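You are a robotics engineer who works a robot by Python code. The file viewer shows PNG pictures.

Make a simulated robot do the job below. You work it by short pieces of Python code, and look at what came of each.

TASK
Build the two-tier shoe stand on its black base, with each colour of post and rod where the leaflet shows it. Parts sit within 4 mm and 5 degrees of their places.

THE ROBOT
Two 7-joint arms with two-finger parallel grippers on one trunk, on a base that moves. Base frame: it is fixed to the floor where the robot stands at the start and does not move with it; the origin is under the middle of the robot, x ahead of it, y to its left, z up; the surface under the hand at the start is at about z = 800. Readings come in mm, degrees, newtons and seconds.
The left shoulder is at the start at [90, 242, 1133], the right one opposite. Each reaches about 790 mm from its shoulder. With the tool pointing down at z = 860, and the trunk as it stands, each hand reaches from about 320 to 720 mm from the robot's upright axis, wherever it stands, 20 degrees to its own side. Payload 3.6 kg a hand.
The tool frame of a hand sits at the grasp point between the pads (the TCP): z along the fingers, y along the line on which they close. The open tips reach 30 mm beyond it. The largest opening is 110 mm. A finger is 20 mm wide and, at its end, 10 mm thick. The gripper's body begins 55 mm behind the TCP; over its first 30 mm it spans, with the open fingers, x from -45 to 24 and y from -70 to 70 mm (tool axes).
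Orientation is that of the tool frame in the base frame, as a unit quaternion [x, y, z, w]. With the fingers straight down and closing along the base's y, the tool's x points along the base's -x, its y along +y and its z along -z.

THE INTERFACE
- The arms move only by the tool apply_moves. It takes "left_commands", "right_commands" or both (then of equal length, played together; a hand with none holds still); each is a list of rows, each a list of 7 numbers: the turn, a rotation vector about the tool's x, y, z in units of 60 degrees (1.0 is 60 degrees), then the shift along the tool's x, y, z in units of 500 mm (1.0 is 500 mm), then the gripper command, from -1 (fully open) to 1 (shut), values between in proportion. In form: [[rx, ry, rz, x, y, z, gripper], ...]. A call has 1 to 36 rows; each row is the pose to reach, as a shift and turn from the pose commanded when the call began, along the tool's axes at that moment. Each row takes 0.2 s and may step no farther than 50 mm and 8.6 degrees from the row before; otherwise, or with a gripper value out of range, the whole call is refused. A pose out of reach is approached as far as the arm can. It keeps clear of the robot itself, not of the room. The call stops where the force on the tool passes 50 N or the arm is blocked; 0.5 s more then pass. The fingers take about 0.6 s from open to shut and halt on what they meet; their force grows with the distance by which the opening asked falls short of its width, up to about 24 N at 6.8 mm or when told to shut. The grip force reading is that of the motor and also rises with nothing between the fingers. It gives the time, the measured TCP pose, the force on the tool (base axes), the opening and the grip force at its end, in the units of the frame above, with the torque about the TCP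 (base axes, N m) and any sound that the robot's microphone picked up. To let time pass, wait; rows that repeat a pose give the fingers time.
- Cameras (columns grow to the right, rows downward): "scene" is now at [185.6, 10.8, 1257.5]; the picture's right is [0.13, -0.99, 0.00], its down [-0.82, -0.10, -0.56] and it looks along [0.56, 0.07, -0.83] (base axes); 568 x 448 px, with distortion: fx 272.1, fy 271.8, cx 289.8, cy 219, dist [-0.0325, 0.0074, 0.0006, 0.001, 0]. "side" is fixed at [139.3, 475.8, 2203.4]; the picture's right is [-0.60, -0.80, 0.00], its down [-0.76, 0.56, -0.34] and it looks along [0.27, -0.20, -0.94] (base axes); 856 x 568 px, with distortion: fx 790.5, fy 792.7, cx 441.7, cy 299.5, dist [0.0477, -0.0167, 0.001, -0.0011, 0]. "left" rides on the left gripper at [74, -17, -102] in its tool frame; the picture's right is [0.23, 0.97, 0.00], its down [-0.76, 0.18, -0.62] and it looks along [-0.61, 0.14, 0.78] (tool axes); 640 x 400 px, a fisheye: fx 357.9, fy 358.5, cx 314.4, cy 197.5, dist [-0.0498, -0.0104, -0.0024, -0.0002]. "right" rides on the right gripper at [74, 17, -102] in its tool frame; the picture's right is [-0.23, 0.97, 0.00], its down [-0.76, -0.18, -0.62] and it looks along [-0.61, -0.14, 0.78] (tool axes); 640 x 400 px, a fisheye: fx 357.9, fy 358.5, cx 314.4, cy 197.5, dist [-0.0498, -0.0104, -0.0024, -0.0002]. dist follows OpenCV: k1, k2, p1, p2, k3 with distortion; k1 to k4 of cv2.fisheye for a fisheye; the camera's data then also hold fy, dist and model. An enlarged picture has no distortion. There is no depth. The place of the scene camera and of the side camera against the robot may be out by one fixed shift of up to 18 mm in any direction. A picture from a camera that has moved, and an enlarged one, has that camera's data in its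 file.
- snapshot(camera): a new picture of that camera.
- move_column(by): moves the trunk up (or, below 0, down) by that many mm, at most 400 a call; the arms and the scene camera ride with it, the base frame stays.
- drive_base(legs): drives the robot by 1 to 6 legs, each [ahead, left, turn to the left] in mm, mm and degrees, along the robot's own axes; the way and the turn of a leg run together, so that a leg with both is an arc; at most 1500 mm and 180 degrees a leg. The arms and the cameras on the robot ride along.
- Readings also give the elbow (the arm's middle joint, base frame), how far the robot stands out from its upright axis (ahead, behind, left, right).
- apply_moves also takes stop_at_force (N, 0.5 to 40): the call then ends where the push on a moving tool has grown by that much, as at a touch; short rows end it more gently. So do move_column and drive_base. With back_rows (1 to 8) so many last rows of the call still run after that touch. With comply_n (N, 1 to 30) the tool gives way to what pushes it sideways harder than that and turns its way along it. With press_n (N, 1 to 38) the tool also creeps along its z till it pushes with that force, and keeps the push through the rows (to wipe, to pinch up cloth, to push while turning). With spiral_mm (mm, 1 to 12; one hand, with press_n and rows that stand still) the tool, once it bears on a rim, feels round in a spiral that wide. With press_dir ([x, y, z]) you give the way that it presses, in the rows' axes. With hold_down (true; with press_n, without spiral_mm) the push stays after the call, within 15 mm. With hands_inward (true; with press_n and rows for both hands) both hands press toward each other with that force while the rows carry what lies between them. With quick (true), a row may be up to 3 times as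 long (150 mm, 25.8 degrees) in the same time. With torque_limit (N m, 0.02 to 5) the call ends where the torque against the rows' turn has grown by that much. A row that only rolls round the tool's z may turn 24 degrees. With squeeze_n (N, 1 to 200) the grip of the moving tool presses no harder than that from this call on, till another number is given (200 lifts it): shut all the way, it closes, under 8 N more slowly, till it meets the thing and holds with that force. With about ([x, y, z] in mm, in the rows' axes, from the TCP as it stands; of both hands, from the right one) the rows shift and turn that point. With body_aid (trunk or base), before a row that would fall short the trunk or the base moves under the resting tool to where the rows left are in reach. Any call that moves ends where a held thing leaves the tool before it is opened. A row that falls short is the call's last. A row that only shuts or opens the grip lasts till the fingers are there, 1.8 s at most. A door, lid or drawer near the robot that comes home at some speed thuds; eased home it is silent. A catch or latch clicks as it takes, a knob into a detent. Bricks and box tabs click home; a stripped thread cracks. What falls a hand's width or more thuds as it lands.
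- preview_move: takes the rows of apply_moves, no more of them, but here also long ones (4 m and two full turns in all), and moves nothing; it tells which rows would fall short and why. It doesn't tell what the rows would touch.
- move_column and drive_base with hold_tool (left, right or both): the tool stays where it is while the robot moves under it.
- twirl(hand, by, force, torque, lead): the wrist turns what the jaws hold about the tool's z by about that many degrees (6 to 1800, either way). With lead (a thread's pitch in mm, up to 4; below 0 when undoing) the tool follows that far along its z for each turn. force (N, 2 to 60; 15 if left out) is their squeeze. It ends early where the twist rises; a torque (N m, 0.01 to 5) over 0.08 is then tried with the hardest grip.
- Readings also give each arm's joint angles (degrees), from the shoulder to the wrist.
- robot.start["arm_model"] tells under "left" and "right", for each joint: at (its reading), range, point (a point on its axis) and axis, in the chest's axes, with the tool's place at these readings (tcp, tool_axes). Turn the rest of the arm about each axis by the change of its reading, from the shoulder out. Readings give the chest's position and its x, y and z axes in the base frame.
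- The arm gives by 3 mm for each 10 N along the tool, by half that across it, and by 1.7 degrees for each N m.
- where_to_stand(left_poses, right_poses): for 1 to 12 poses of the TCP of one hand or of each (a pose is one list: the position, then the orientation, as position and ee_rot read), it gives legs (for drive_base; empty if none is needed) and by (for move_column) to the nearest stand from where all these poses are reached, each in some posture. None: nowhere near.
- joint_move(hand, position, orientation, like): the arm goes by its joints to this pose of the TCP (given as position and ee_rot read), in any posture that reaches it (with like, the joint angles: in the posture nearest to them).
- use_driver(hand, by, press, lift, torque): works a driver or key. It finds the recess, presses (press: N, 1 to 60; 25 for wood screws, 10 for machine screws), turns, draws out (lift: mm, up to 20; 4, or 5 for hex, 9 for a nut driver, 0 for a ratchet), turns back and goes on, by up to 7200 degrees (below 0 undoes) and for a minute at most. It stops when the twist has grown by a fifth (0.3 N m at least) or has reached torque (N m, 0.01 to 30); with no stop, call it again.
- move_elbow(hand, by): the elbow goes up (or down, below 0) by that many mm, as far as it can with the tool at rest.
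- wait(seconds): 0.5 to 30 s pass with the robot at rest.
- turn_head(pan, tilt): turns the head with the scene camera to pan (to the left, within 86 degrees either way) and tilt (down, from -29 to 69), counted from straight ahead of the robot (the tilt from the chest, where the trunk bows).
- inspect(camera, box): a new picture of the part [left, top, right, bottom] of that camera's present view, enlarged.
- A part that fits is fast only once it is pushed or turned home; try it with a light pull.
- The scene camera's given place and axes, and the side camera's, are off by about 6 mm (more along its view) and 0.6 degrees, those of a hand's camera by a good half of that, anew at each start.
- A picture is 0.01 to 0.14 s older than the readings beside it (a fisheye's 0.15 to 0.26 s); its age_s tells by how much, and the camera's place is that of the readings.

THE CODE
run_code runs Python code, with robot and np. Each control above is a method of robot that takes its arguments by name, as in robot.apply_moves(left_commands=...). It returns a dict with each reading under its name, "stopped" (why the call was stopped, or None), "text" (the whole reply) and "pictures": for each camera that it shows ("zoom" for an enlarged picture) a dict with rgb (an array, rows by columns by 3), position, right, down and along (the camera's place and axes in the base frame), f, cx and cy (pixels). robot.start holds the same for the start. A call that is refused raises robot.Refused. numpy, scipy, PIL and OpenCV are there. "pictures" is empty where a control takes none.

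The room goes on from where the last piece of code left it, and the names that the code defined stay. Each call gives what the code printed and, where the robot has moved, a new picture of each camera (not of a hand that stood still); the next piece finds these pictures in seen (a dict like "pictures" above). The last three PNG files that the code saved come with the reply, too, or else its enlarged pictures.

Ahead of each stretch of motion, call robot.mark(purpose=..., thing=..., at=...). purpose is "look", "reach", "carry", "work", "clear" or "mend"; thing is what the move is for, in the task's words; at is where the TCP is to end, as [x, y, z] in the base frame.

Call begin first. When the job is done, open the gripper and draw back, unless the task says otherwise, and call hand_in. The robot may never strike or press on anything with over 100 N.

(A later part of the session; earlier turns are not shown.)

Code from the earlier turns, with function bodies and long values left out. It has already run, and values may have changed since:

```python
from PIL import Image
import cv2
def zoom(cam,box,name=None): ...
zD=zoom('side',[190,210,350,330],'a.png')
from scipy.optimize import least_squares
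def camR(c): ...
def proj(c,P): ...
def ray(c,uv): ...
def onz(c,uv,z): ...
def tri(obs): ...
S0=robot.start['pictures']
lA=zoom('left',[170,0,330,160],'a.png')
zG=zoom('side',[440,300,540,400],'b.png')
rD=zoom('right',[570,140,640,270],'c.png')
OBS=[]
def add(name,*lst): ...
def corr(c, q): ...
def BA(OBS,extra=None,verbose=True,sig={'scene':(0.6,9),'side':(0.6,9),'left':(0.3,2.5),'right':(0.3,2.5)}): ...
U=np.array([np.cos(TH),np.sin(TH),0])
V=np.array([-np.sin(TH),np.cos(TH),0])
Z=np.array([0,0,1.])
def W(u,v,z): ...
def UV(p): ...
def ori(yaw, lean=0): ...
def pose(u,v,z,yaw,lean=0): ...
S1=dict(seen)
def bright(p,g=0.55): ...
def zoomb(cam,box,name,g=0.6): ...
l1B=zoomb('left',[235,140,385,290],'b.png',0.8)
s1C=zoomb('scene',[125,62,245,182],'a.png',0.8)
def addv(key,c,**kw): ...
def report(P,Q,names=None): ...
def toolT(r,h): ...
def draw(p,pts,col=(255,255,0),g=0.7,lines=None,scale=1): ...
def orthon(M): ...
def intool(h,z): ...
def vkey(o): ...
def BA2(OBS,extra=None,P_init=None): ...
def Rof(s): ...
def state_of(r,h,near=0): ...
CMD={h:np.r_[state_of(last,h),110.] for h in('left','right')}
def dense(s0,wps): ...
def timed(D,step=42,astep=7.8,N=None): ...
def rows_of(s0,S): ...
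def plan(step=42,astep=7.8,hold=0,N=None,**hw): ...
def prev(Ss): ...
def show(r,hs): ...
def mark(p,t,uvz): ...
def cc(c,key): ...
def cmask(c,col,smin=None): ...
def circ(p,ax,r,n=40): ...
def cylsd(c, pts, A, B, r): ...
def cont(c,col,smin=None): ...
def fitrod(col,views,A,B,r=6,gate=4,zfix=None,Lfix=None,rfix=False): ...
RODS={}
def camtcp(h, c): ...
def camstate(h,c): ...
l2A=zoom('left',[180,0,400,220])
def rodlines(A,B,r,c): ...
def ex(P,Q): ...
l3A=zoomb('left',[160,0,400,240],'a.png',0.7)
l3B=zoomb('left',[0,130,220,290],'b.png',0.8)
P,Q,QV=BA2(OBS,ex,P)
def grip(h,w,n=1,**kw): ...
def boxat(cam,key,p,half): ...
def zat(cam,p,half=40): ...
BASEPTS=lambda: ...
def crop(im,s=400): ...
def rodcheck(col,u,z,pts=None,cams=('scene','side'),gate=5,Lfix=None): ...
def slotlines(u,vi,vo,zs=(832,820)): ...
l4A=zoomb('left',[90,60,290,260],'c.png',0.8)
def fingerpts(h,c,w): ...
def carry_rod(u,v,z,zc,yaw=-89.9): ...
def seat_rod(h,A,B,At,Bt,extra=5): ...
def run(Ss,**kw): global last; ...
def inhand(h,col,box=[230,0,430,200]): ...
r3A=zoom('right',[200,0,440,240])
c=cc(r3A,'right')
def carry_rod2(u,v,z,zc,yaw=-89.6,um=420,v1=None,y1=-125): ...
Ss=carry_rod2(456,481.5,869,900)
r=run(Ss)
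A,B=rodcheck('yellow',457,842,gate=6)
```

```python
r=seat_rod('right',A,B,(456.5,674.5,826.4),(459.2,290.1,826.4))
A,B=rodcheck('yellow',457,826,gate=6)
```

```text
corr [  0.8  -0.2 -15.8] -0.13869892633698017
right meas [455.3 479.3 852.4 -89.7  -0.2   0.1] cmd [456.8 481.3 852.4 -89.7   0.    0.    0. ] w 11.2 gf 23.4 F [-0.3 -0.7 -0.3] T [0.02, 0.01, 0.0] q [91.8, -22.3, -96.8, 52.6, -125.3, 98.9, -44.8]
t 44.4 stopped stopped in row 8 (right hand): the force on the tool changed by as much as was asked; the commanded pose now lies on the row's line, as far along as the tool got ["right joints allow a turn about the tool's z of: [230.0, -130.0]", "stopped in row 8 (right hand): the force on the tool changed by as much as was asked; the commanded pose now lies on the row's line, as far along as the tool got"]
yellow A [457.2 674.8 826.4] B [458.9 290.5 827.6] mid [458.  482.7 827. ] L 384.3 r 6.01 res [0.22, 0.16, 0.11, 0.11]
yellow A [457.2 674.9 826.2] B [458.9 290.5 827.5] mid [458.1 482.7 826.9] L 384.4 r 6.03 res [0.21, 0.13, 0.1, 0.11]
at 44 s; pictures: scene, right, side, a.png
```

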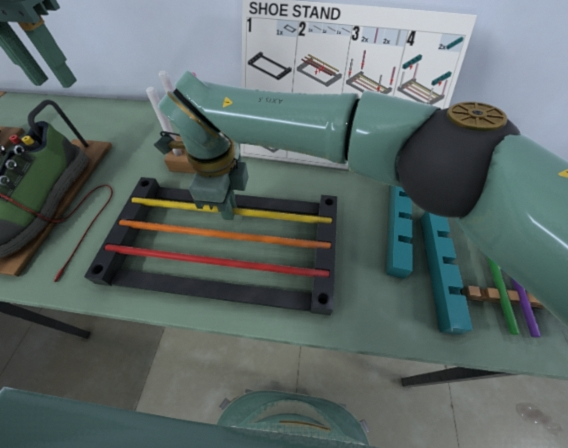

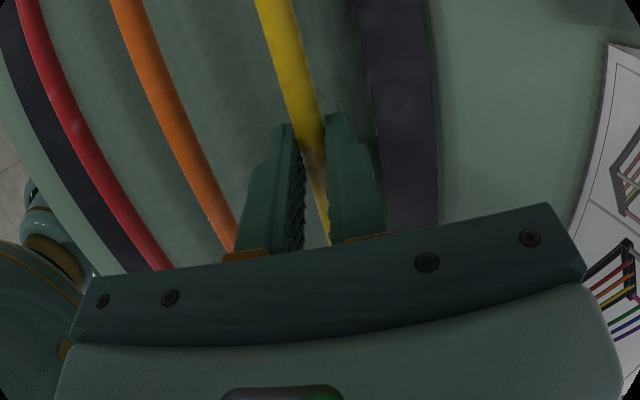

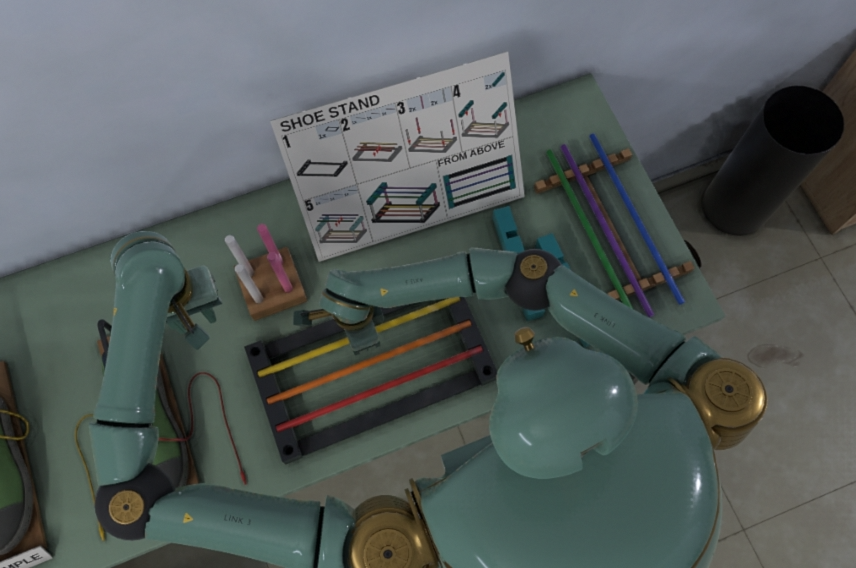

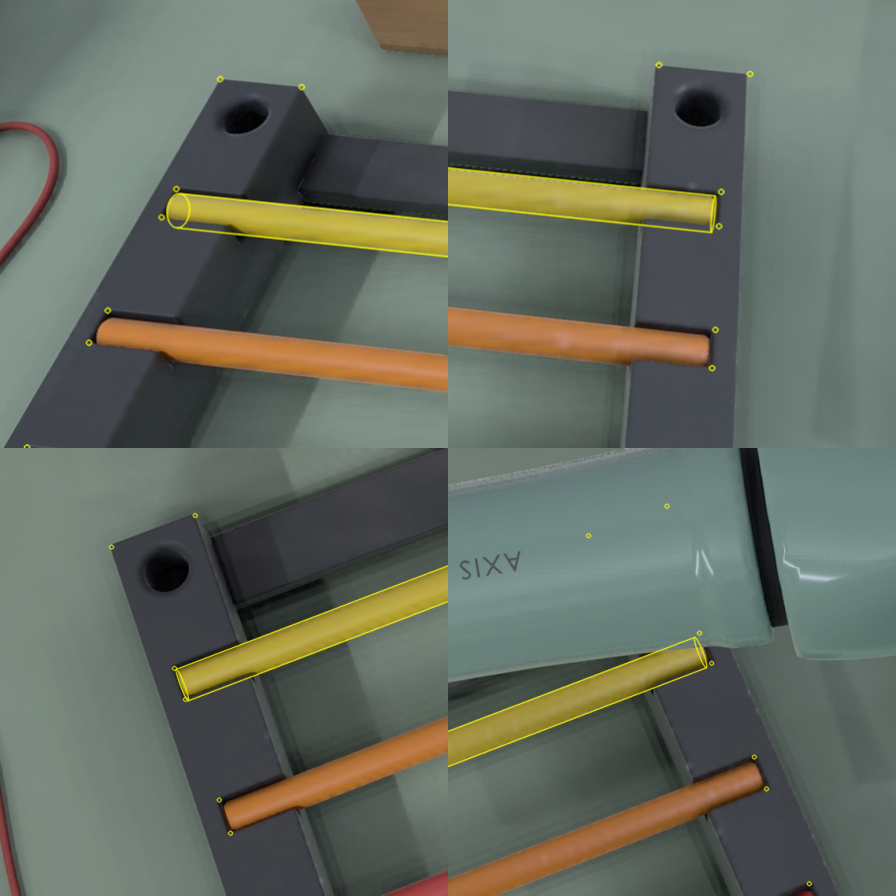

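```python
mark('clear','yellow rod',(402,50,980))
r=grip('right',26)
Ss=plan(right=[dict(z=925,r=45),dict(u=402,v=50,z=980,yaw=-10,w=48)])
r=prev(Ss); assert 'every row' in r['text']
r=run(Ss)
P,Q,QV=BA2(OBS,ex,P)
report(P,Q,['h','pink','white','A_','B_'])
csc=corr(S1['scene'],Q['scene1']); csd=corr(S0['side'],Q['side'])
for a,b in (((240,154),(319,261)),((244,17),(275,133)),((477,14),(509,52)),((428,180),(524,197))):
    p,e=tri([(csc,a),(csd,b)]); print('leaflet',UV(p),e)
```

```text
right meas [457.  479.8 853.  -89.7  -0.2   0.1] cmd [456.8 481.3 852.4 -89.7   0.    0.   26. ] w 25.9 gf 0.1 F [-1.1 -0.3 -0.3] T [-0.02, -0.01, -0.02] q [91.8, -22.1, -96.8, 52.8, -125.3, 98.9, -44.8]
t 45.2 stopped None ["right joints allow a turn about the tool's z of: [230.0, -130.0]"]
{'right': 14} every row is in reach
right meas [401.7  50.5 980.   -9.8  -0.1  -0.6] cmd [402.  50. 980. -10.   0.   0.  48.] w 47.6 gf 0.0 F [0.4 0.  0.1] T [-0.0, 0.01, 0.0] q [123.3, 62.2, -107.9, 127.5, -112.7, 102.3, -138.6]
t 48.4 stopped None ["right joints allow a turn about the tool's z of: [340.0, -30.0]"]
cost 174.3 finger [9.57, 29.72, 0.03]
left [-0.11, 0.05, -0.4, -1.29, -5.72, -1.84]
right [0.04, -0.06, 0.3, 0.04, 1.83, 2.82]
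scene [-0.28, 0.16, -0.35, -11.7, 6.19, 11.01]
scene1 [-0.19, 0.1, -0.32, -11.8, 9.6, 10.44]
side [0.05, -0.04, -0.33, -6.16, 9.96, 3.32]
  view left [-0.02, 0.05, 0.0, 1.0, -0.82, -1.06]
  view left [0.04, -0.04, 0.08, -0.27, 0.12, -0.88]
  view left [0.03, 0.08, -0.03, 0.99, -0.18, 0.52]
  view left [-0.02, 0.03, -0.02, -0.09, 0.38, 0.78]
  view left [-0.03, -0.09, -0.03, -0.99, 0.35, -1.48]
  view right [0.03, 0.02, 0.04, 0.33, 0.08, 1.99]
  view right [-0.08, -0.0, 0.02, -0.09, 1.29, 0.28]
  view right [0.03, -0.01, -0.02, -0.18, -0.71, 0.08]
A_fl [598.2 161.8 832.7] scene:0.1 right:0.7 left:1.6 side:0.3 scene1:0.9 right:1.4
A_fr [595.2 130.7 832.9] scene:0.2 right:0.2 left:1.1 side:0.5 scene1:0.9 right:2.0
A_nl [380.3 184.7 831.8] scene:2.2 right:1.0 left:3.2 scene1:1.0 right:2.2
A_nl_b [380.4 185.1 799.2] scene:1.6 left:2.4 side:0.2
A_nr [376.9 154.2 832.9] scene:0.5 right:1.3 left:1.2 side:0.4 scene1:0.5 right:2.6
A_nr_b [376.9 153.8 800.8] scene:0.9 right:1.1 left:2.3 side:0.6
B_fl [512.9 108.7 832.9] scene:0.5 right:0.6 left:1.3 side:0.9 scene1:0.9 right:1.3 right:1.5
B_fr [513.1  77.3 833.2] scene:0.5 right:0.7 left:1.7 side:0.5 scene1:0.3 right:2.0 right:0.8
B_nl [293.2 108.1 832.3] scene:1.2 side:2.8 scene1:0.4
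B_nr [293.6  77.2 833.3] scene:0.5 side:0.4 scene1:0.5
hBL [498.4 666.5 831.7] scene:0.7 left:2.4 right:1.5 side:0.3 left:0.3 scene1:0.3 left:2.3
hBR [500.6 296.8 832. ] scene:0.1 left:0.9 right:1.2 scene:0.7 scene1:0.3 right:2.0 side:0.2
hFL [310.4 665.3 831.7] scene:0.8 left:2.1 side:0.6 scene1:0.5
hFR [312.  295.6 831.9] scene:0.6 left:1.3 right:1.7 side:0.2 scene1:0.6 side:0.4
pinkfar [647.3 575.  981.5] scene:0.7 right:1.8 side:0.5 scene1:0.3 left:1.7
pinknear [591.3 574.9 981.7] scene:0.2 side:0.4 left:0.8 scene1:0.2 left:1.9
whitefar [647.1 631.6 981.8] scene:0.3 side:0.5 scene1:0.0 left:1.8
whitenear [590.9 631.3 981.8] left:0.8 side:0.4 scene1:0.4 left:1.9
leaflet [633.2 505.7 806.4] [0.4 0.4]
leaflet [ 781.   500.  1030.3] [1.2 1.2]
leaflet [ 764.8   80.5 1063.2] [1.7 1.7]
leaflet [614.4  85.1 802.9] [2.7 2.7]
at 48 s; pictures: scene, right, side
```

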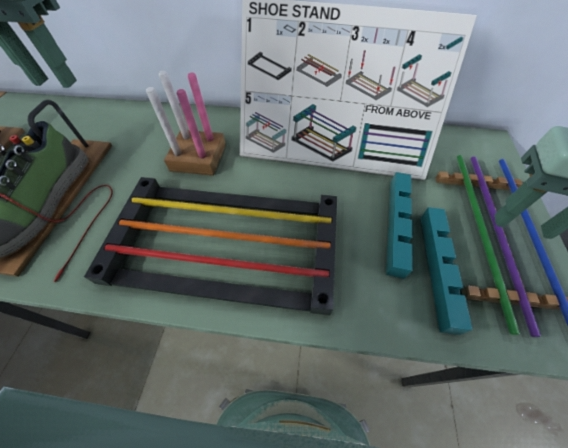

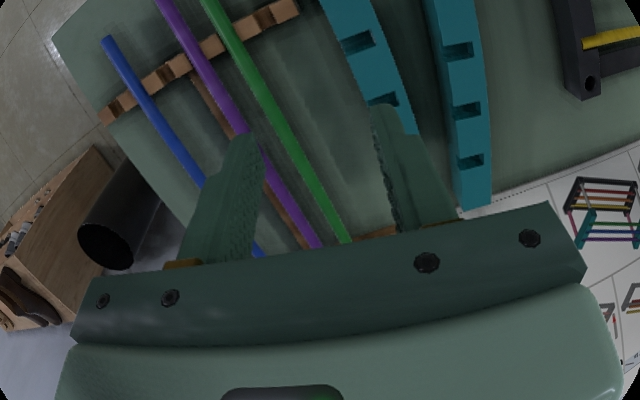

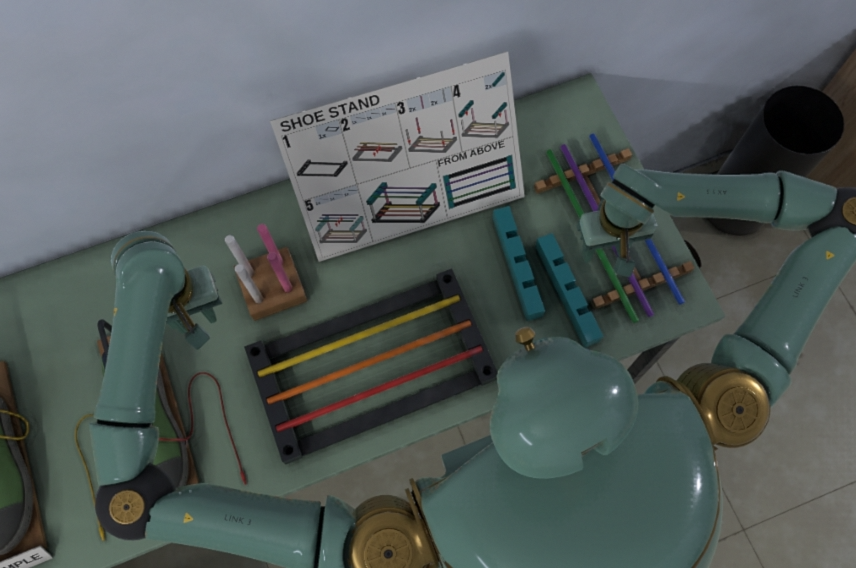

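```python
_cm=cmask
def cmask(c,col,smin=None):
    if col!='white': return _cm(c,col,smin)
    im=cv2.GaussianBlur(c['rgb'],(3,3),0).astype(float); s=im.sum(2)+1e-6
    g=(im[...,1]-(im[...,0]+im[...,2])/2)/s*3; rb=(im[...,0]-im[...,2])/s*3
    return ((g<0.055)&(g>-0.09)&(np.abs(rb)<0.2)&(s/3>60)).astype(np.uint8)
vs=[cc(l4A,'left'),cc(l1B,'left'),cc(s1C,'scene1'),cc(zD,'side'),cc(rD,'right'),cc(l3B,'left')]
PF={}
for n in ('pinknear','pinkfar','whitenear','whitefar'):
    t=UV(P[n]); PF[n]=fitrod(n[:4] if n[0]=='p' else 'white',vs,t,(t[0],t[1],832),r=7.5,gate=2)
Image.fromarray(np.hstack([crop(draw(c,[],lines=sum([rodlines(*PF[n],c) for n in PF],[])),448) for c in (vs[0],vs[2])])).save('a.png')
CMD['left'][:3]=[500.6,709.3,1070.3]
Ss=plan(left=[dict(u=591.3,v=575,z=1035,w=34,r=25),dict(z=961)])
print(Ss['left'])
r=prev(Ss)
```

```text
pink A [591.5 574.8 981.1] B [591.5 574.7 832.4] mid [591.5 574.7 906.8] L 148.7 r 7.79 res [0.41, 0.24, 0.96, 0.57, 0.37, 0.15]
pink A [647.6 575.1 981.4] B [647.4 574.8 832.3] mid [647.5 574.9 906.9] L 149.0 r 7.71 res [0.47, 0.1, 1.05, 0.63, 0.26, 0.11]
white A [590.2 631.  982.1] B [591.7 631.2 832. ] mid [590.9 631.1 907.1] L 150.1 r 7.82 res [0.42, 0.16, 0.6, 0.33, 0.57]
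white A [647.2 631.1 981.6] B [647.5 631.2 832.4] mid [647.4 631.2 907. ] L 149.2 r 7.84 res [0.46, 0.42, 0.88, 0.32, 0.25]
[[ 508.5  697.6 1067.2    0.     0.     0.    35.8]
 [ 525.1  673.  1060.8    0.     0.     0.    35.5]
 [ 546.2  641.8 1052.6    0.     0.     0.    35. ]
 [ 567.2  610.7 1044.4    0.     0.     0.    34.5]
 [ 587.1  581.2 1031.6    0.     0.     0.    34.1]
 [ 591.3  575.   995.     0.     0.     0.    34. ]
 [ 591.3  575.   970.6    0.     0.     0.    34. ]
 [ 591.3  575.   961.     0.     0.     0.    34. ]]
{'left': 8} every row is in reach
at 48 s; pictures: scene, side, a.png
```

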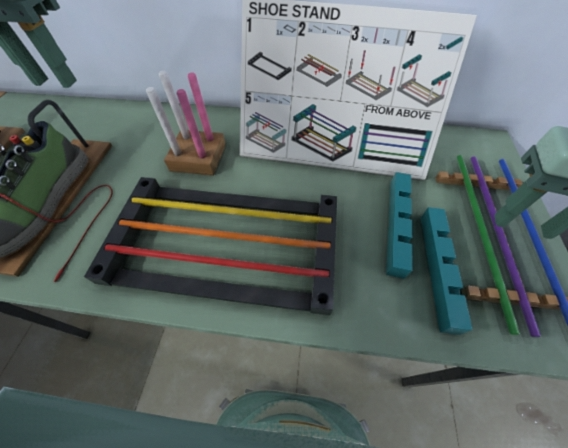

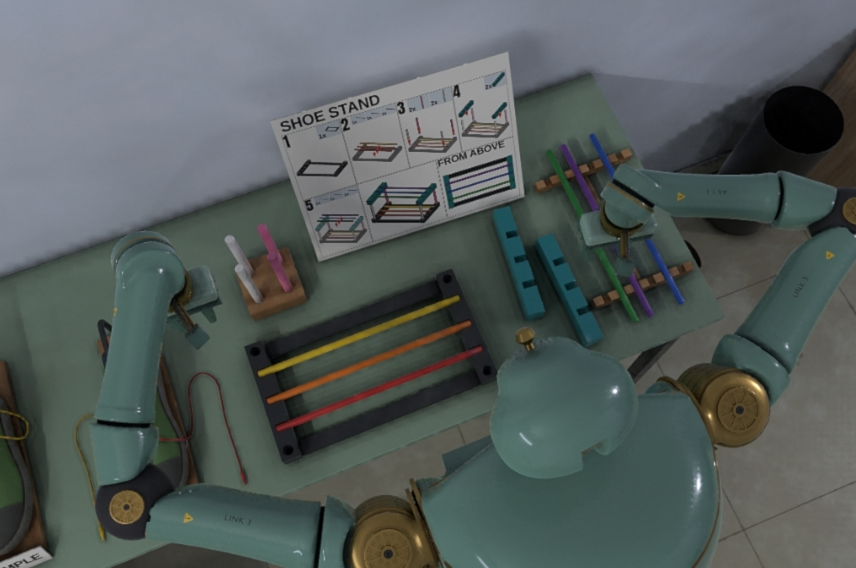

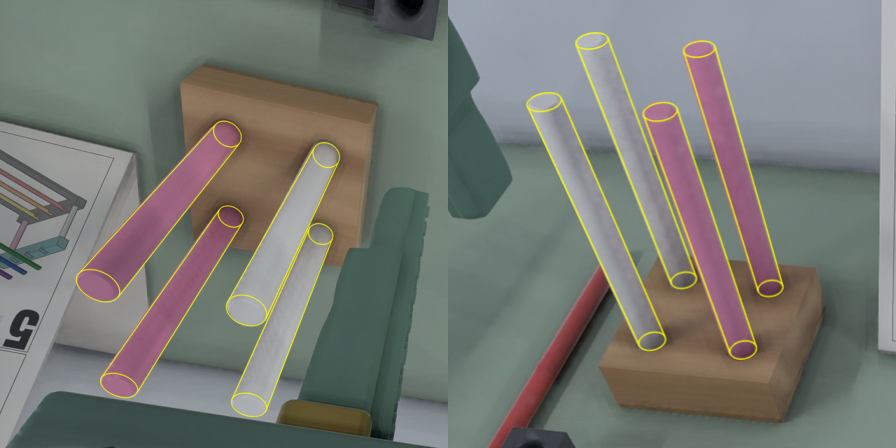

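```python
def dense2(s0,wps):
    D=dense(s0,wps); sp=[]
    for i,w in enumerate(wps):
        a=w.get('sp',1.0)
        if i==len(wps)-1: sp+=[a]*29
        else: sp+=[a]*19+list(np.linspace(a,wps[i+1].get('sp',1.0),19))
    return D,np.array(sp)
def timed2(D,sp,step,astep,N=None):
    d=np.diff(D,axis=0); c=np.maximum.reduce([np.linalg.norm(d[:,:3],axis=1)/step,np.linalg.norm(d[:,3:6],axis=1)/astep,np.abs(d[:,6])/40,np.full(len(d),1e-9)])/sp
    s=np.r_[0,np.cumsum(c)]; Lg=s[-1]
    def prof(n): return np.minimum(np.minimum((np.arange(n)+0.9)/2.4,(n-np.arange(n)-0.35)/2.0),1)
    n=1
    while prof(n).sum()<Lg: n+=1
    if N: n=max(n,N)
    t=np.cumsum(prof(n)); t=t/t[-1]*Lg
    return np.array([np.interp(t,s,D[:,i]) for i in range(7)]).T
def plan(step=42,astep=7.8,hold=0,N=None,**hw):
    Ds={h:dense2(CMD[h],w) for h,w in hw.items()}
    n=max(len(timed2(*D,step,astep,N)) for D in Ds.values())
    Ss={h:timed2(*D,step,astep,n) for h,D in Ds.items()}
    if hold: Ss={h:np.r_[S,np.tile(S[-1],(hold,1))] for h,S in Ss.items()}
    return Ss
Ss=plan(left=[dict(u=591.5,v=574.8,z=1045,w=34,r=25),dict(z=961,sp=0.45)])
print(Ss['left'][:,:3])
mark('reach','pink post',(591.5,574.8,961))
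r=run(Ss)
z=zoom('left',[200,0,440,240]); c=cc(z,'left'); print(camstate('left',z))
Image.fromarray(draw(c,fingerpts('left',z,34),lines=sum([rodlines(*PF[n],c) for n in PF],[]))).save('a.png')
```

```text
[[ 508.9  697.  1068. ]
 [ 526.4  671.1 1063.1]
 [ 548.5  638.4 1057. ]
 [ 570.6  605.7 1050.8]
 [ 588.7  578.9 1038.1]
 [ 591.5  574.8 1017.6]
 [ 591.5  574.8  999.7]
 [ 591.5  574.8  981.7]
 [ 591.5  574.8  966.8]
 [ 591.5  574.8  961. ]]
left meas [590.2 575.5 961.   -0.2   0.   -0.3] cmd [591.5 574.8 961.    0.    0.    0.   34. ] w 34.6 gf 0.3 F [-0.  -0.3  0.5] T [0.01, 0.01, -0.03] q [103.4, 39.3, -90.5, 76.7, 127.6, -111.6, 73.4]
t 50.8 stopped None ["left joints allow a turn about the tool's z of: [270.0, -120.0]"]
[591.9 574.5 958.7  -0.3   0.   -0.2]
at 51 s; pictures: scene, left, side, a.png
```

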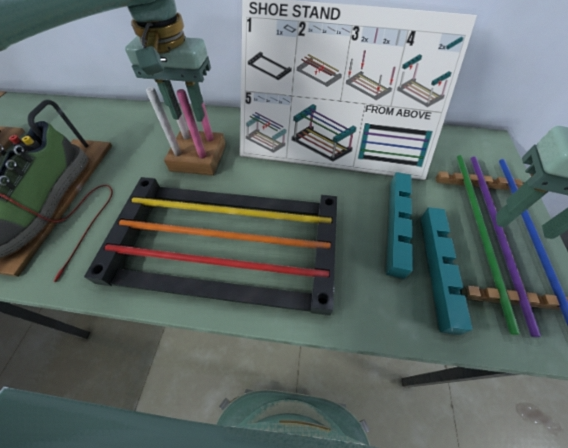

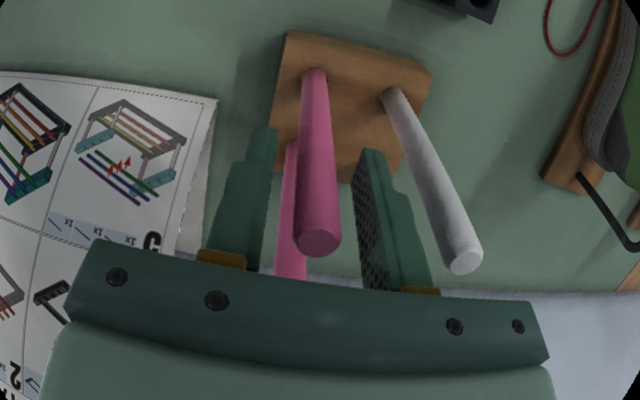

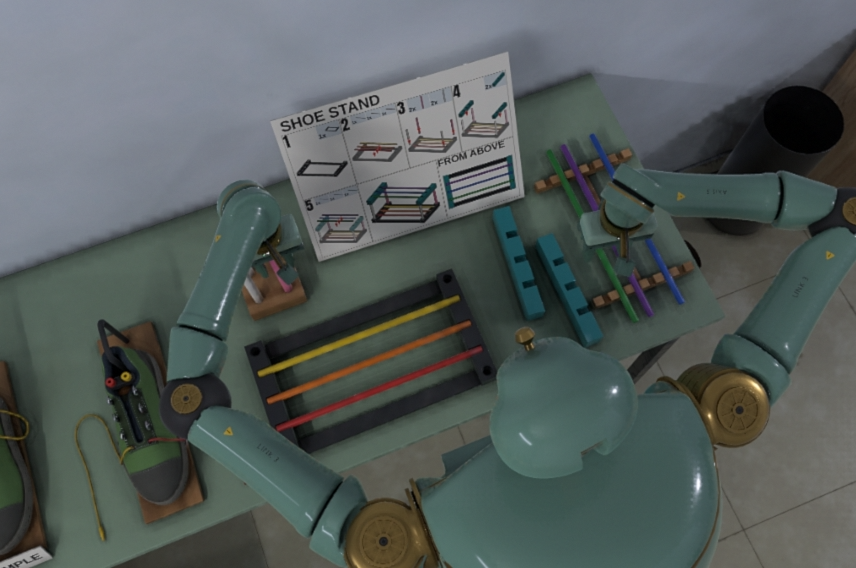

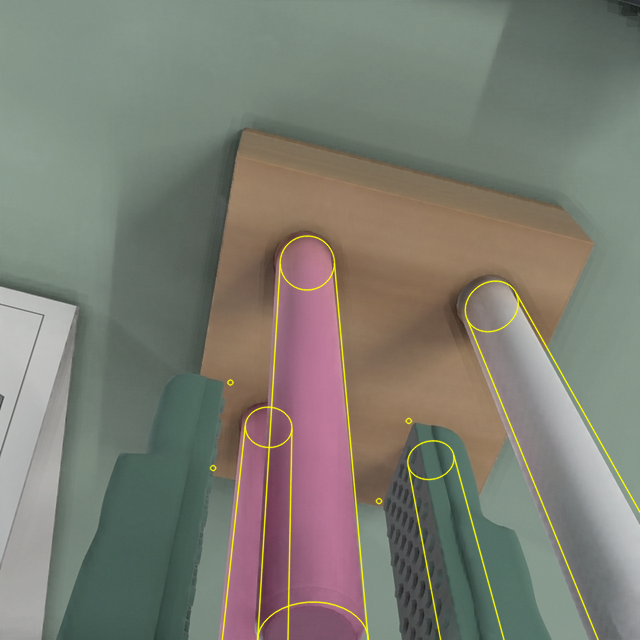

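```python
r=grip('left',0)
assert 13<r['left_grip_width']<18
Ss=plan(left=[dict(z=1018,r=18,sp=0.5),dict(u=505,v=310,z=1015,r=15),dict(u=500.6,v=296.8,z=1002,sp=0.6)])
print(Ss['left'][:,:3])
r=prev(Ss); assert 'every row' in r['text']
mark('carry','pink post',(500.6,296.8,961))
r=run(Ss)
```

```text
left meas [590.9 574.6 961.4  -0.2   0.1  -0.2] cmd [591.5 574.8 961.    0.    0.    0.    0. ] w 15.4 gf 24.1 F [-0.5 -0.1 -0.7] T [-0.02, -0.01, -0.01] q [103.4, 39.2, -90.5, 76.5, 127.7, -111.7, 73.3]
t 51.4 stopped None ["left joints allow a turn about the tool's z of: [270.0, -120.0]"]
[[ 591.5  574.8  968.4]
 [ 591.5  574.8  984.2]
 [ 591.4  574.5 1004.1]
 [ 583.7  551.  1017.7]
 [ 571.4  513.3 1017.3]
 [ 559.1  475.6 1016.9]
 [ 546.8  437.8 1016.4]
 [ 534.4  400.1 1016. ]
 [ 522.1  362.4 1015.6]
 [ 509.8  324.6 1015.2]
 [ 502.4  302.2 1007.3]
 [ 500.6  296.8 1002. ]]
{'left': 12} every row is in reach
left meas [ 498.7  299.1 1000.7   -0.2    0.    -0.3] cmd [ 500.6  296.8 1002.     0.     0.     0.     0. ] w 15.4 gf 24.0 F [-0.4  0.4 -0.2] T [0.02, 0.01, 0.02] q [112.6, 8.2, -95.1, 82.8, 135.8, -107.2, 107.7]
t 54.3 stopped None ["left joints allow a turn about the tool's z of: [310.0, -90.0]"]
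at 54 s; pictures: scene, left, side
```

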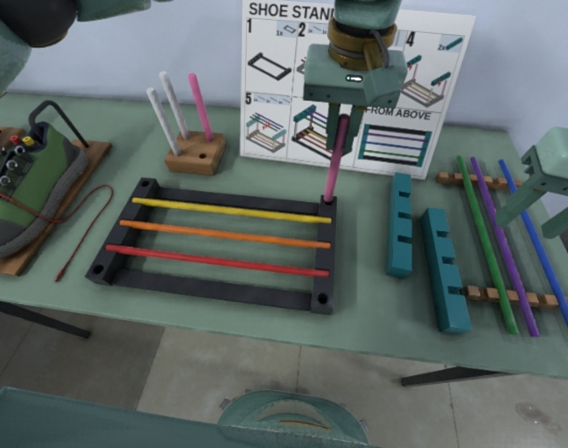

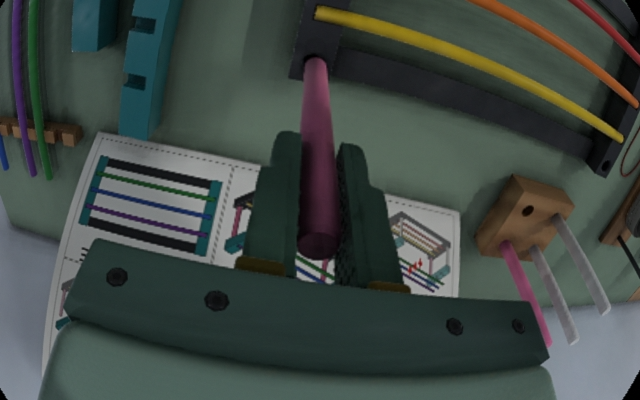

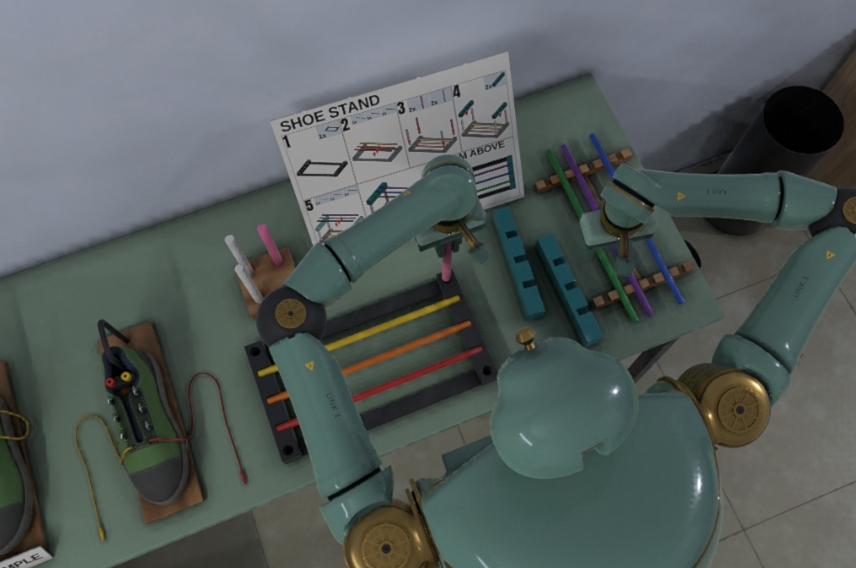

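```python
print(camstate('left',seen['left']))
def postcheck(col,hole,zb,cams=('scene','side','left','right'),fitcams=None,ztop=None):
    h=UV(P[hole]); vs=[zat(cam,(h[0],h[1],zb+8),{'scene':24,'side':26,'left':45,'right':35}[cam]) for cam in cams]
    big=[zat(cam,(h[0],h[1],zb+70),{'scene':60,'side':45}[cam]) for cam in cams if cam in('scene','side')]
    fv=[v for v,c in zip(vs,cams) if c in(fitcams or('scene','side'))]+big
    A,B,r=fitrod(col,fv,(h[0],h[1],zb+178),(h[0],h[1],zb),r=7.8,gate=6,rfix=True,Lfix=178)
    A,B,r=fitrod(col,fv,A,B,r=7.8,gate=2,rfix=True,Lfix=178)
    print('hole',h,'foot-hole',B-h)
    ims=[crop(draw(c,BASEPTS(),lines=rodlines(A,B,r,c)+[circ(P[hole],Z,8.5)]),448) for c in vs]
    if len(ims)%2: ims.append(ims[0]*0)
    Image.fromarray(np.vstack([np.hstack(ims[i:i+2]) for i in range(0,len(ims),2)])).save('a.png')
    return A,B,vs
A,B,vs=postcheck('pink','hBR',844)
```

```text
[ 499.8  297.6 1000.9   -0.4    0.1   -0.3]
pink A [ 491.1  300.1 1019. ] B [498.3 300.8 844.1] mid [494.7 300.5 931.5] L 175.1 r 6.97 res [0.25, 0.39, 0.4, 0.61]
pink A [ 492.2  300.7 1018.5] B [497.9 300.7 844.7] mid [495.  300.7 931.6] L 173.8 r 7.21 res [0.12, 0.17, 0.19, 0.18]
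hole [500.6 296.8 832. ] foot-hole [-2.7  3.9 12.7]
at 54 s; pictures: a.png
```

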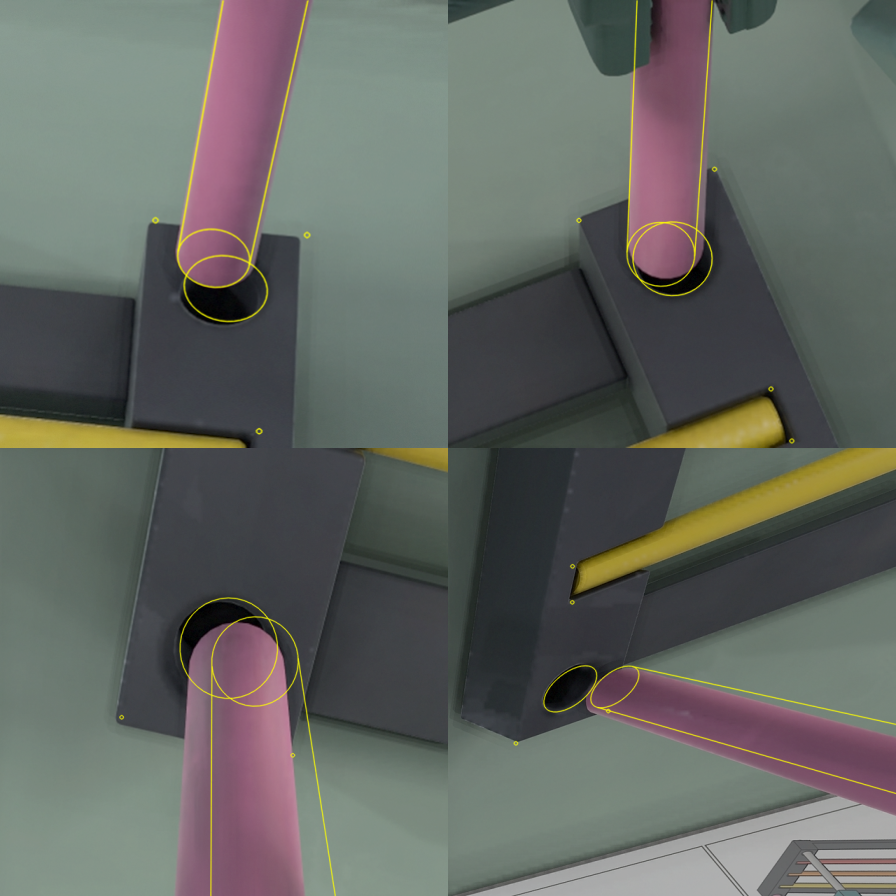

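```python
from scipy.ndimage import map_coordinates, gaussian_filter
_cm2=cmask
def cmask(c,col,smin=None):
    if col!='pink': return _cm2(c,col,smin)
    im=cv2.GaussianBlur(c['rgb'],(3,3),0).astype(float); s=im.sum(2)+1e-6
    g=(im[...,1]-(im[...,0]+im[...,2])/2)/s*3; rb=(im[...,0]-im[...,2])/s*3
    return ((g<-0.13)&(rb>0.02)&(rb<0.55)&(s/3>25)&(im[...,2]>im[...,1]*1.05)).astype(np.uint8)
BASE=dict(u=405.1,v=481.1,yaw=0.3,z=832.2)
def Bp(a,b,dz=0):
    t=np.radians(BASE['yaw']); return W(BASE['u']+a*np.cos(t)-b*np.sin(t),BASE['v']+a*np.sin(t)+b*np.cos(t),BASE['z']+dz)
HOLE={'BR':(94.1,-185),'FR':(-94.1,-185),'BL':(94.1,185),'FL':(-94.1,185)}
def seg(a,b,n=30): return np.linspace(a,b,n)
def endedges(hn):
    a,b=HOLE[hn]; s=np.sign(a); e=s*109.6
    return [seg(Bp(e,b-15.7),Bp(e-s*42,b-15.7)),seg(Bp(e,b+15.7),Bp(e-s*42,b+15.7)),seg(Bp(e,b-15.7),Bp(e,b+15.7))]
def edgescore(c,edges,mask=None):
    g=np.log(c['rgb'].astype(float).mean(2)+8); sc_=c['f']/np.linalg.norm(edges[0][0]-c['position'])
    sgm=max(1.0,0.3*sc_); gx=gaussian_filter(g,sgm,order=(0,1))*sgm; gy=gaussian_filter(g,sgm,order=(1,0))*sgm
    if mask is not None: gx=gx*(1-mask); gy=gy*(1-mask)
    def f(edges):
        t=0
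        for e in edges:
            q=proj(c,e); d=np.gradient(q,axis=0); n=np.c_[-d[:,1],d[:,0]]/np.linalg.norm(d,axis=1)[:,None]
            v=map_coordinates(gx,q[:,::-1].T,order=1)*n[:,0]+map_coordinates(gy,q[:,::-1].T,order=1)*n[:,1]
            t+=np.sqrt(np.abs(v)+0.004).sum()
        return t
    return f
def register(c,edges,rng=3.5,mask=None):
    f=edgescore(c,edges,mask); best=(0,0,0)
    for st,rg in((0.5,rng),(0.125,0.5)):
        c0=best[1:]
        best=max((f([e+du*U+dv*V for e in edges]),du,dv) for du in c0[0]+np.arange(-rg,rg+.01,st) for dv in c0[1]+np.arange(-rg,rg+.01,st))
    d=dict(c); d['position']=c['position']-best[1]*U-best[2]*V
    return d,np.array(best[1:])
def postcheck(col,hn,zb,cams=('scene','side','left','right'),Lp=176):
    h=UV(Bp(*HOLE[hn])); vs=[];sh={}
    for cam in cams:
        c=zat(cam,(h[0],h[1],zb+4),{'scene':26,'side':28,'left':50,'right':35}[cam])
        m=cv2.dilate(cmask(c,col),np.ones((11,11),np.uint8))
        c,s=register(c,endedges(hn),mask=m); sh[cam]=s; vs.append(c)
    print('view shifts',sh)
    big=[]
    for cam in cams:
        if cam in('scene','side','left'):
            c=zat(cam,(h[0],h[1],zb+{'left':135}.get(cam,70)),{'scene':60,'side':45,'left':110}[cam]); c['position']=c['position']-sh[cam][0]*U-sh[cam][1]*V; big.append(c)
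    A,B=np.array([h[0],h[1],zb+Lp]),np.array([h[0],h[1],zb])
    for gate in(5,2,1.2):
        A,B,r=fitpost(col,vs+big,A,B,gate,Lp)
    print('top',A,'foot',B,'r',round(r,2),'hole',h,'foot-hole',B-h,'tilt u,v',np.degrees((A-B)[:2]/Lp))
    ims=[crop(draw(c,[],lines=rodlines(A,B,r,c)+[circ(W(*h),Z,8.5)]+endedges(hn)),400) for c in vs+big[:6-len(vs)]]
    while len(ims)<6: ims.append(ims[0]*0)
    Image.fromarray(np.vstack([np.hstack(ims[i:i+3]) for i in range(0,6,3)])).save('a.png')
    return A,B,h
from scipy.spatial import ConvexHull
def postsd(c,pts,A,B,r):
    ax=(A-B)/np.linalg.norm(A-B); ch=1.5
    rings=[(A,r-ch),(A-ax*ch,r),(B+ax*ch,r),(B,r-ch)]
    q=np.concatenate([proj(c,circ(p,ax,rr)) for p,rr in rings]); E=ConvexHull(q).equations
    return (pts@E[:,:2].T+E[:,2]).max(1)*np.linalg.norm(B+ax*30-c['position'])/c['f']
def fitpost(col,views,A,B,gate,Lp):
    A=W(*A);B=W(*B); vs=[]
    for c in views:
        p=cont(c,col)
        if len(p): p=p[np.abs(postsd(c,p,A,B,7.8))<gate][::2]
        if len(p): vs.append((c,p))
    x0=np.r_[A,B,7.8]
    def f(x):
        return np.concatenate([postsd(c,p,x[:3],x[3:6],x[6])/0.5 for c,p in vs]+[(x-x0)/np.r_[[10]*6,0.05],[(np.linalg.norm(x[:3]-x[3:6])-Lp)*1]])
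    x=least_squares(f,x0,loss='soft_l1').x
    if gate<1.5: print('res',[round(float(np.median(np.abs(postsd(c,p,x[:3],x[3:6],x[6])))),2) for c,p in vs],'L',round(np.linalg.norm(x[:3]-x[3:6]),1))
    return UV(x[:3]),UV(x[3:6]),x[6]
A,B,h=postcheck('pink','BR',844)
```

```text
view shifts {'scene': array([0.1, 1.2]), 'side': array([ 1.2, -0.2]), 'left': array([ 2. , -0.5]), 'right': array([0.5, 0.4])}
res [0.15, 0.18, 0.28, 0.18, 0.36, 0.3, 0.27] L 179.2
top [ 498.7  298.1 1022.7] foot [497.9 299.2 843.5] r 7.83 hole [500.2 296.6 832.2] foot-hole [-2.3  2.6 11.3] tilt u,v [ 0.3 -0.4]
at 54 s; pictures: a.png
```

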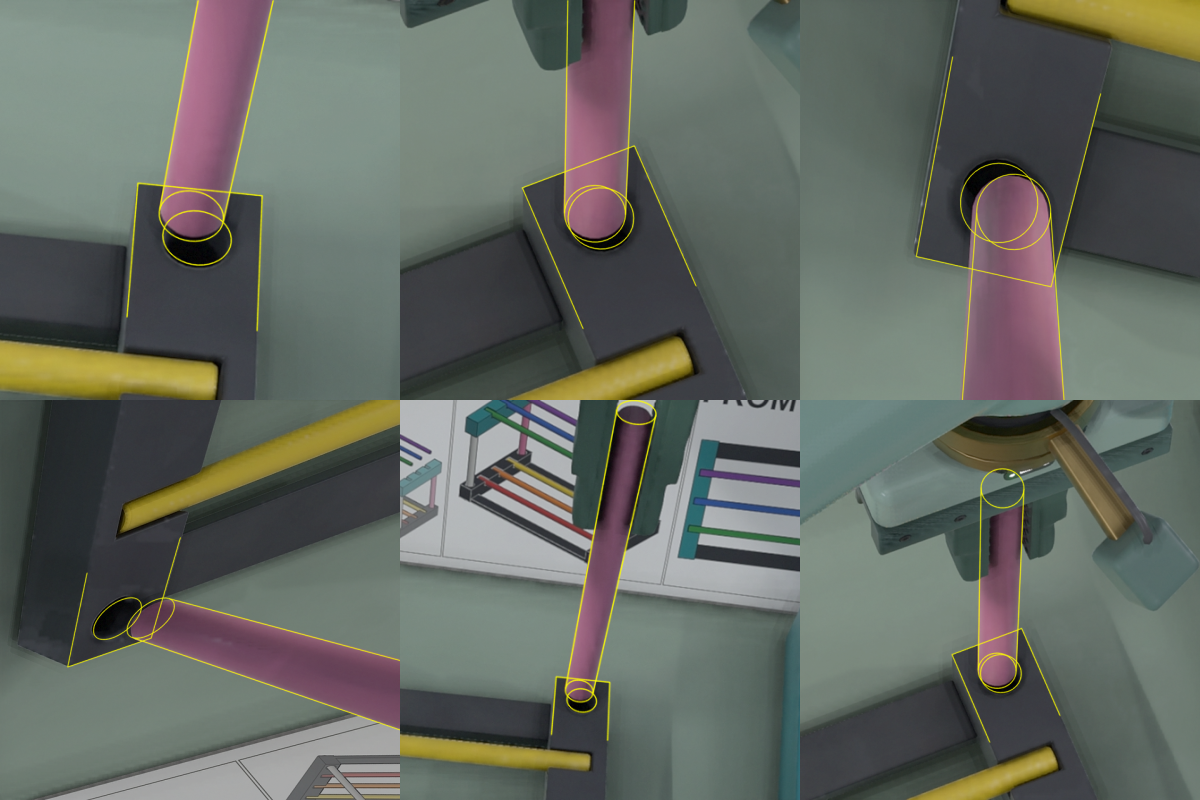

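```python
Ss=plan(step=5,left=[dict(du=2.1,dv=-2.3,dz=-4,r=2),dict(dz=-42)])
r=run(Ss,stop_at_force=8)
```

```text
left meas [500.2 294.8 966.   -0.2   0.2  -0.3] cmd [502.7 294.5 965.9   0.    0.    0.    0. ] w 15.4 gf 24.4 F [-0.7  1.8 -0.2] T [0.08, 0.09, 0.01] q [108.8, 7.5, -96.2, 82.4, 131.1, -104.2, 106.6]
t 57.0 stopped stopped in row 11 (left hand): the force on the tool changed by as much as was asked; the commanded pose now lies on the row's line, as far along as the tool got ["left joints allow a turn about the tool's z of: [310.0, -100.0]", "stopped in row 11 (left hand): the force on the tool changed by as much as was asked; the commanded pose now lies on the row's line, as far along as the tool got"]
at 57 s; pictures: scene, left, side
```

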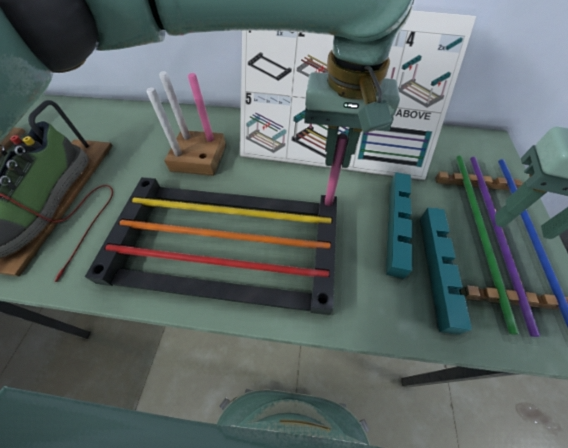

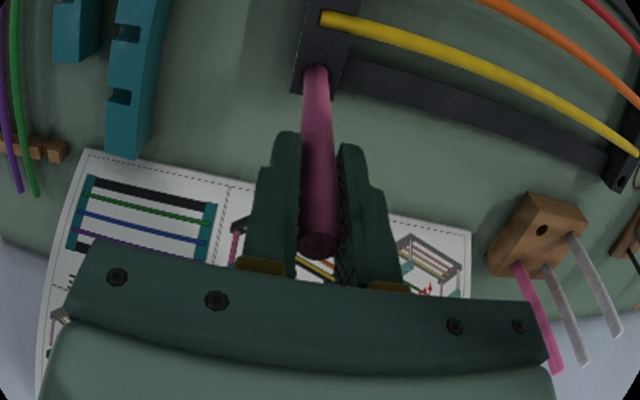

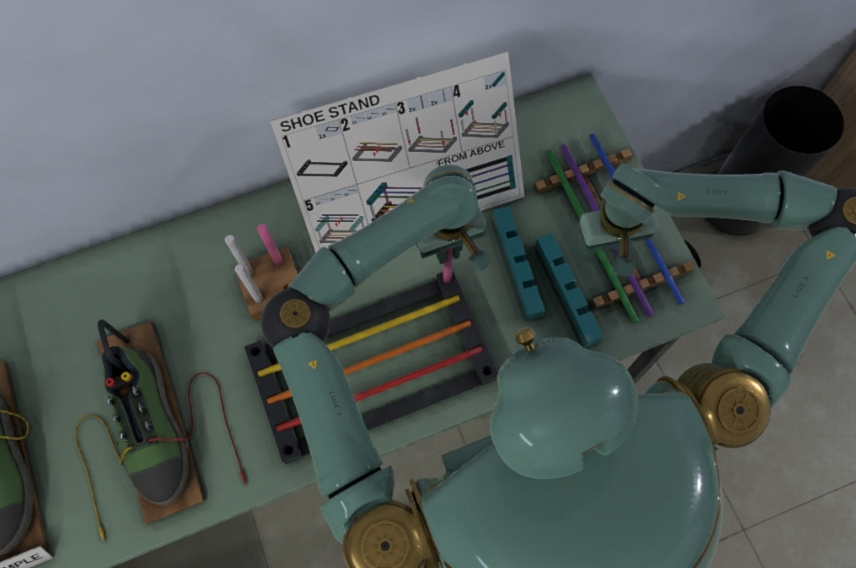

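```python
def posttop(col,hn,z0=986,cams=('scene','side')):
    h=UV(Bp(*HOLE[hn]))
    vs=[zat(cam,(h[0],h[1],z0-60),{'scene':60,'side':45}[cam]) for cam in cams]
    return vs
def inhandtop(col,h='left'):
    z=zoom(h,[260,40,380,275]); c=corr(intool(h,z),Q[h]); p=cont(c,col)
    return z
zb0=zoom('left',[270,190,370,290])
mark('work','pink post',(500.6,296.8,961))
S=np.tile(CMD['left'],(6,1)); keep=CMD['left'].copy()
r=run({'left':S},press_n=20)
print(r['text'])
zb1=zoom('left',[270,190,370,290])
Image.fromarray(np.hstack([bright(zb0,.6),bright(zb1,.6)])).save('a.png')
```

```text
left meas [500.1 294.6 965.8  -0.2   0.3  -0.4] cmd [500.1 294.6 965.8  -0.2   0.3  -0.4   0. ] w 15.4 gf 23.8 F [-1.2  1.8 18.9] T [0.21, 0.15, -0.01] q [108.7, 7.4, -96.3, 82.1, 130.9, -104.2, 106.5]
t 58.3 stopped None ["left joints allow a turn about the tool's z of: [310.0, -100.0]"]
clock: 58.3
left_position: [558.1, 159.2, 965.8]
left_ee_rot: [0.129, 0.992, 0.004, -0.002]
left_contact_force: [-0.7, 2.0, 18.9]
left_mean force: [-0.99, 1.48, 16.36]
left_torque: [0.24, 0.09, -0.01]
left_grip_width: 15.4
left_grasp_force: 23.8
left_joint angles: [108.7, 7.4, -96.3, 82.1, 130.9, -104.2, 106.5]
left_elbow: [525.4, 445.1, 1169.9]
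right_position: [399.4, -53.5, 979.7]
right_ee_rot: [0.213, 0.977, 0.003, 0.002]
right_contact_force: [-0.1, -0.1, 0.1]
right_mean force: [0.06, 0.08, -0.21]
right_torque: [0.03, 0.02, -0.05]
right_grip_width: 47.6
right_grasp_force: 0.0
right_joint angles: [123.1, 62.1, -108.1, 127.4, -112.8, 102.3, -138.5]
right_elbow: [190.4, -251.5, 1190.5]
left joints allow a turn about the tool's z of: [310.0, -100.0]
trunk travel left (down, up): [-253.0, 510.0]
robot x, y, heading: [67.8, 299.5, -14.3]
stands out: [560.0, 288.0, 315.0, 573.0]
chest position: [138.6, 282.5, 1138.4]
chest axes: [[0.95, -0.246, -0.1925], [0.2507, 0.9681, 0.0], [0.1864, -0.0482, 0.9813]]
head pan, tilt: [7.3, 55.8]
at 58 s; pictures: scene, side, a.png
```

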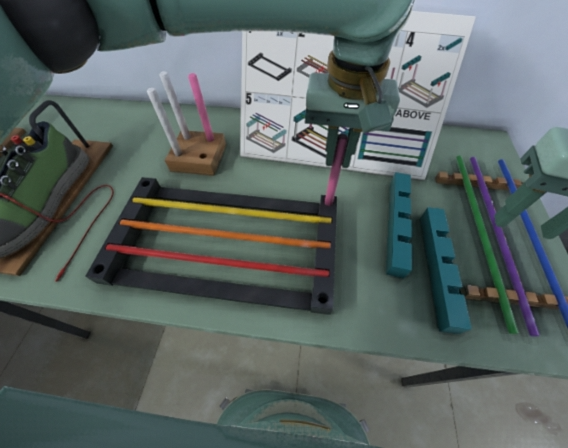

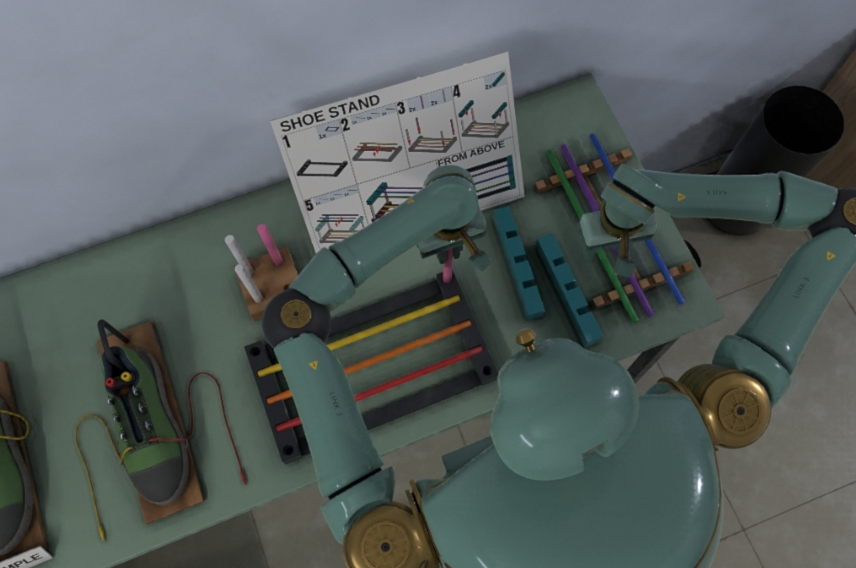

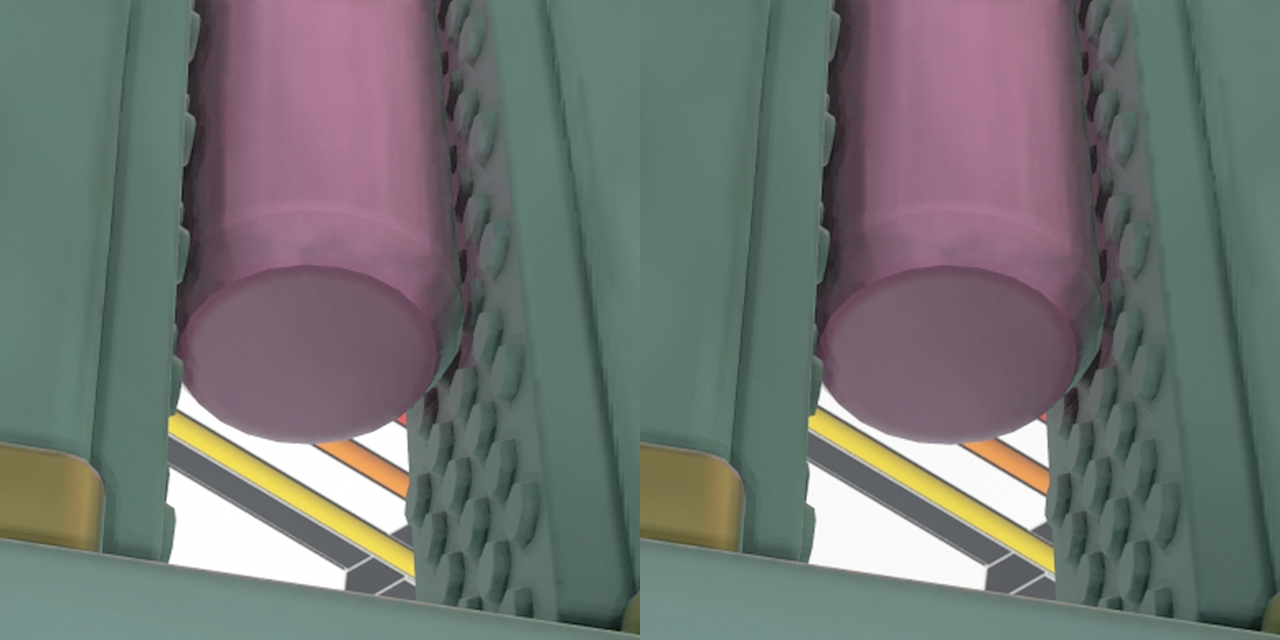

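```python
ims=[]
for z,hn,key in ((l2A,'BL','left'),(l3A,'BL','left'),(lA,'FR','left'),(zG,'FR','side')):
    c=cc(z,key); c,s=register(c,endedges(hn)); hp=Bp(*HOLE[hn]); q=proj(c,hp)[0]; sc_=c['f']/np.linalg.norm(hp-c['position'])
    k=400/(30*sc_); M=np.array([[k,0,200-k*q[0]],[0,k,200-k*q[1]]])
    d=dict(c); d['rgb']=cv2.warpAffine(c['rgb'],M,(400,400),flags=cv2.INTER_CUBIC); d['f']=c['f']*k; d['cx']=c['cx']*k+M[0,2]; d['cy']=c['cy']*k+M[1,2]
    d['rgb']=np.clip(d['rgb'].astype(float)*4,0,255).astype(np.uint8)
    a=draw(d,[],g=0.6); b=draw(d,[],g=0.6,lines=[circ(hp-Z*dz,Z,8.2) for dz in(3,24,30)])
    ims.append(np.vstack([a,b]))
Image.fromarray(np.hstack(ims)).save('a.png')
```

```text
at 58 s; pictures: a.png
```

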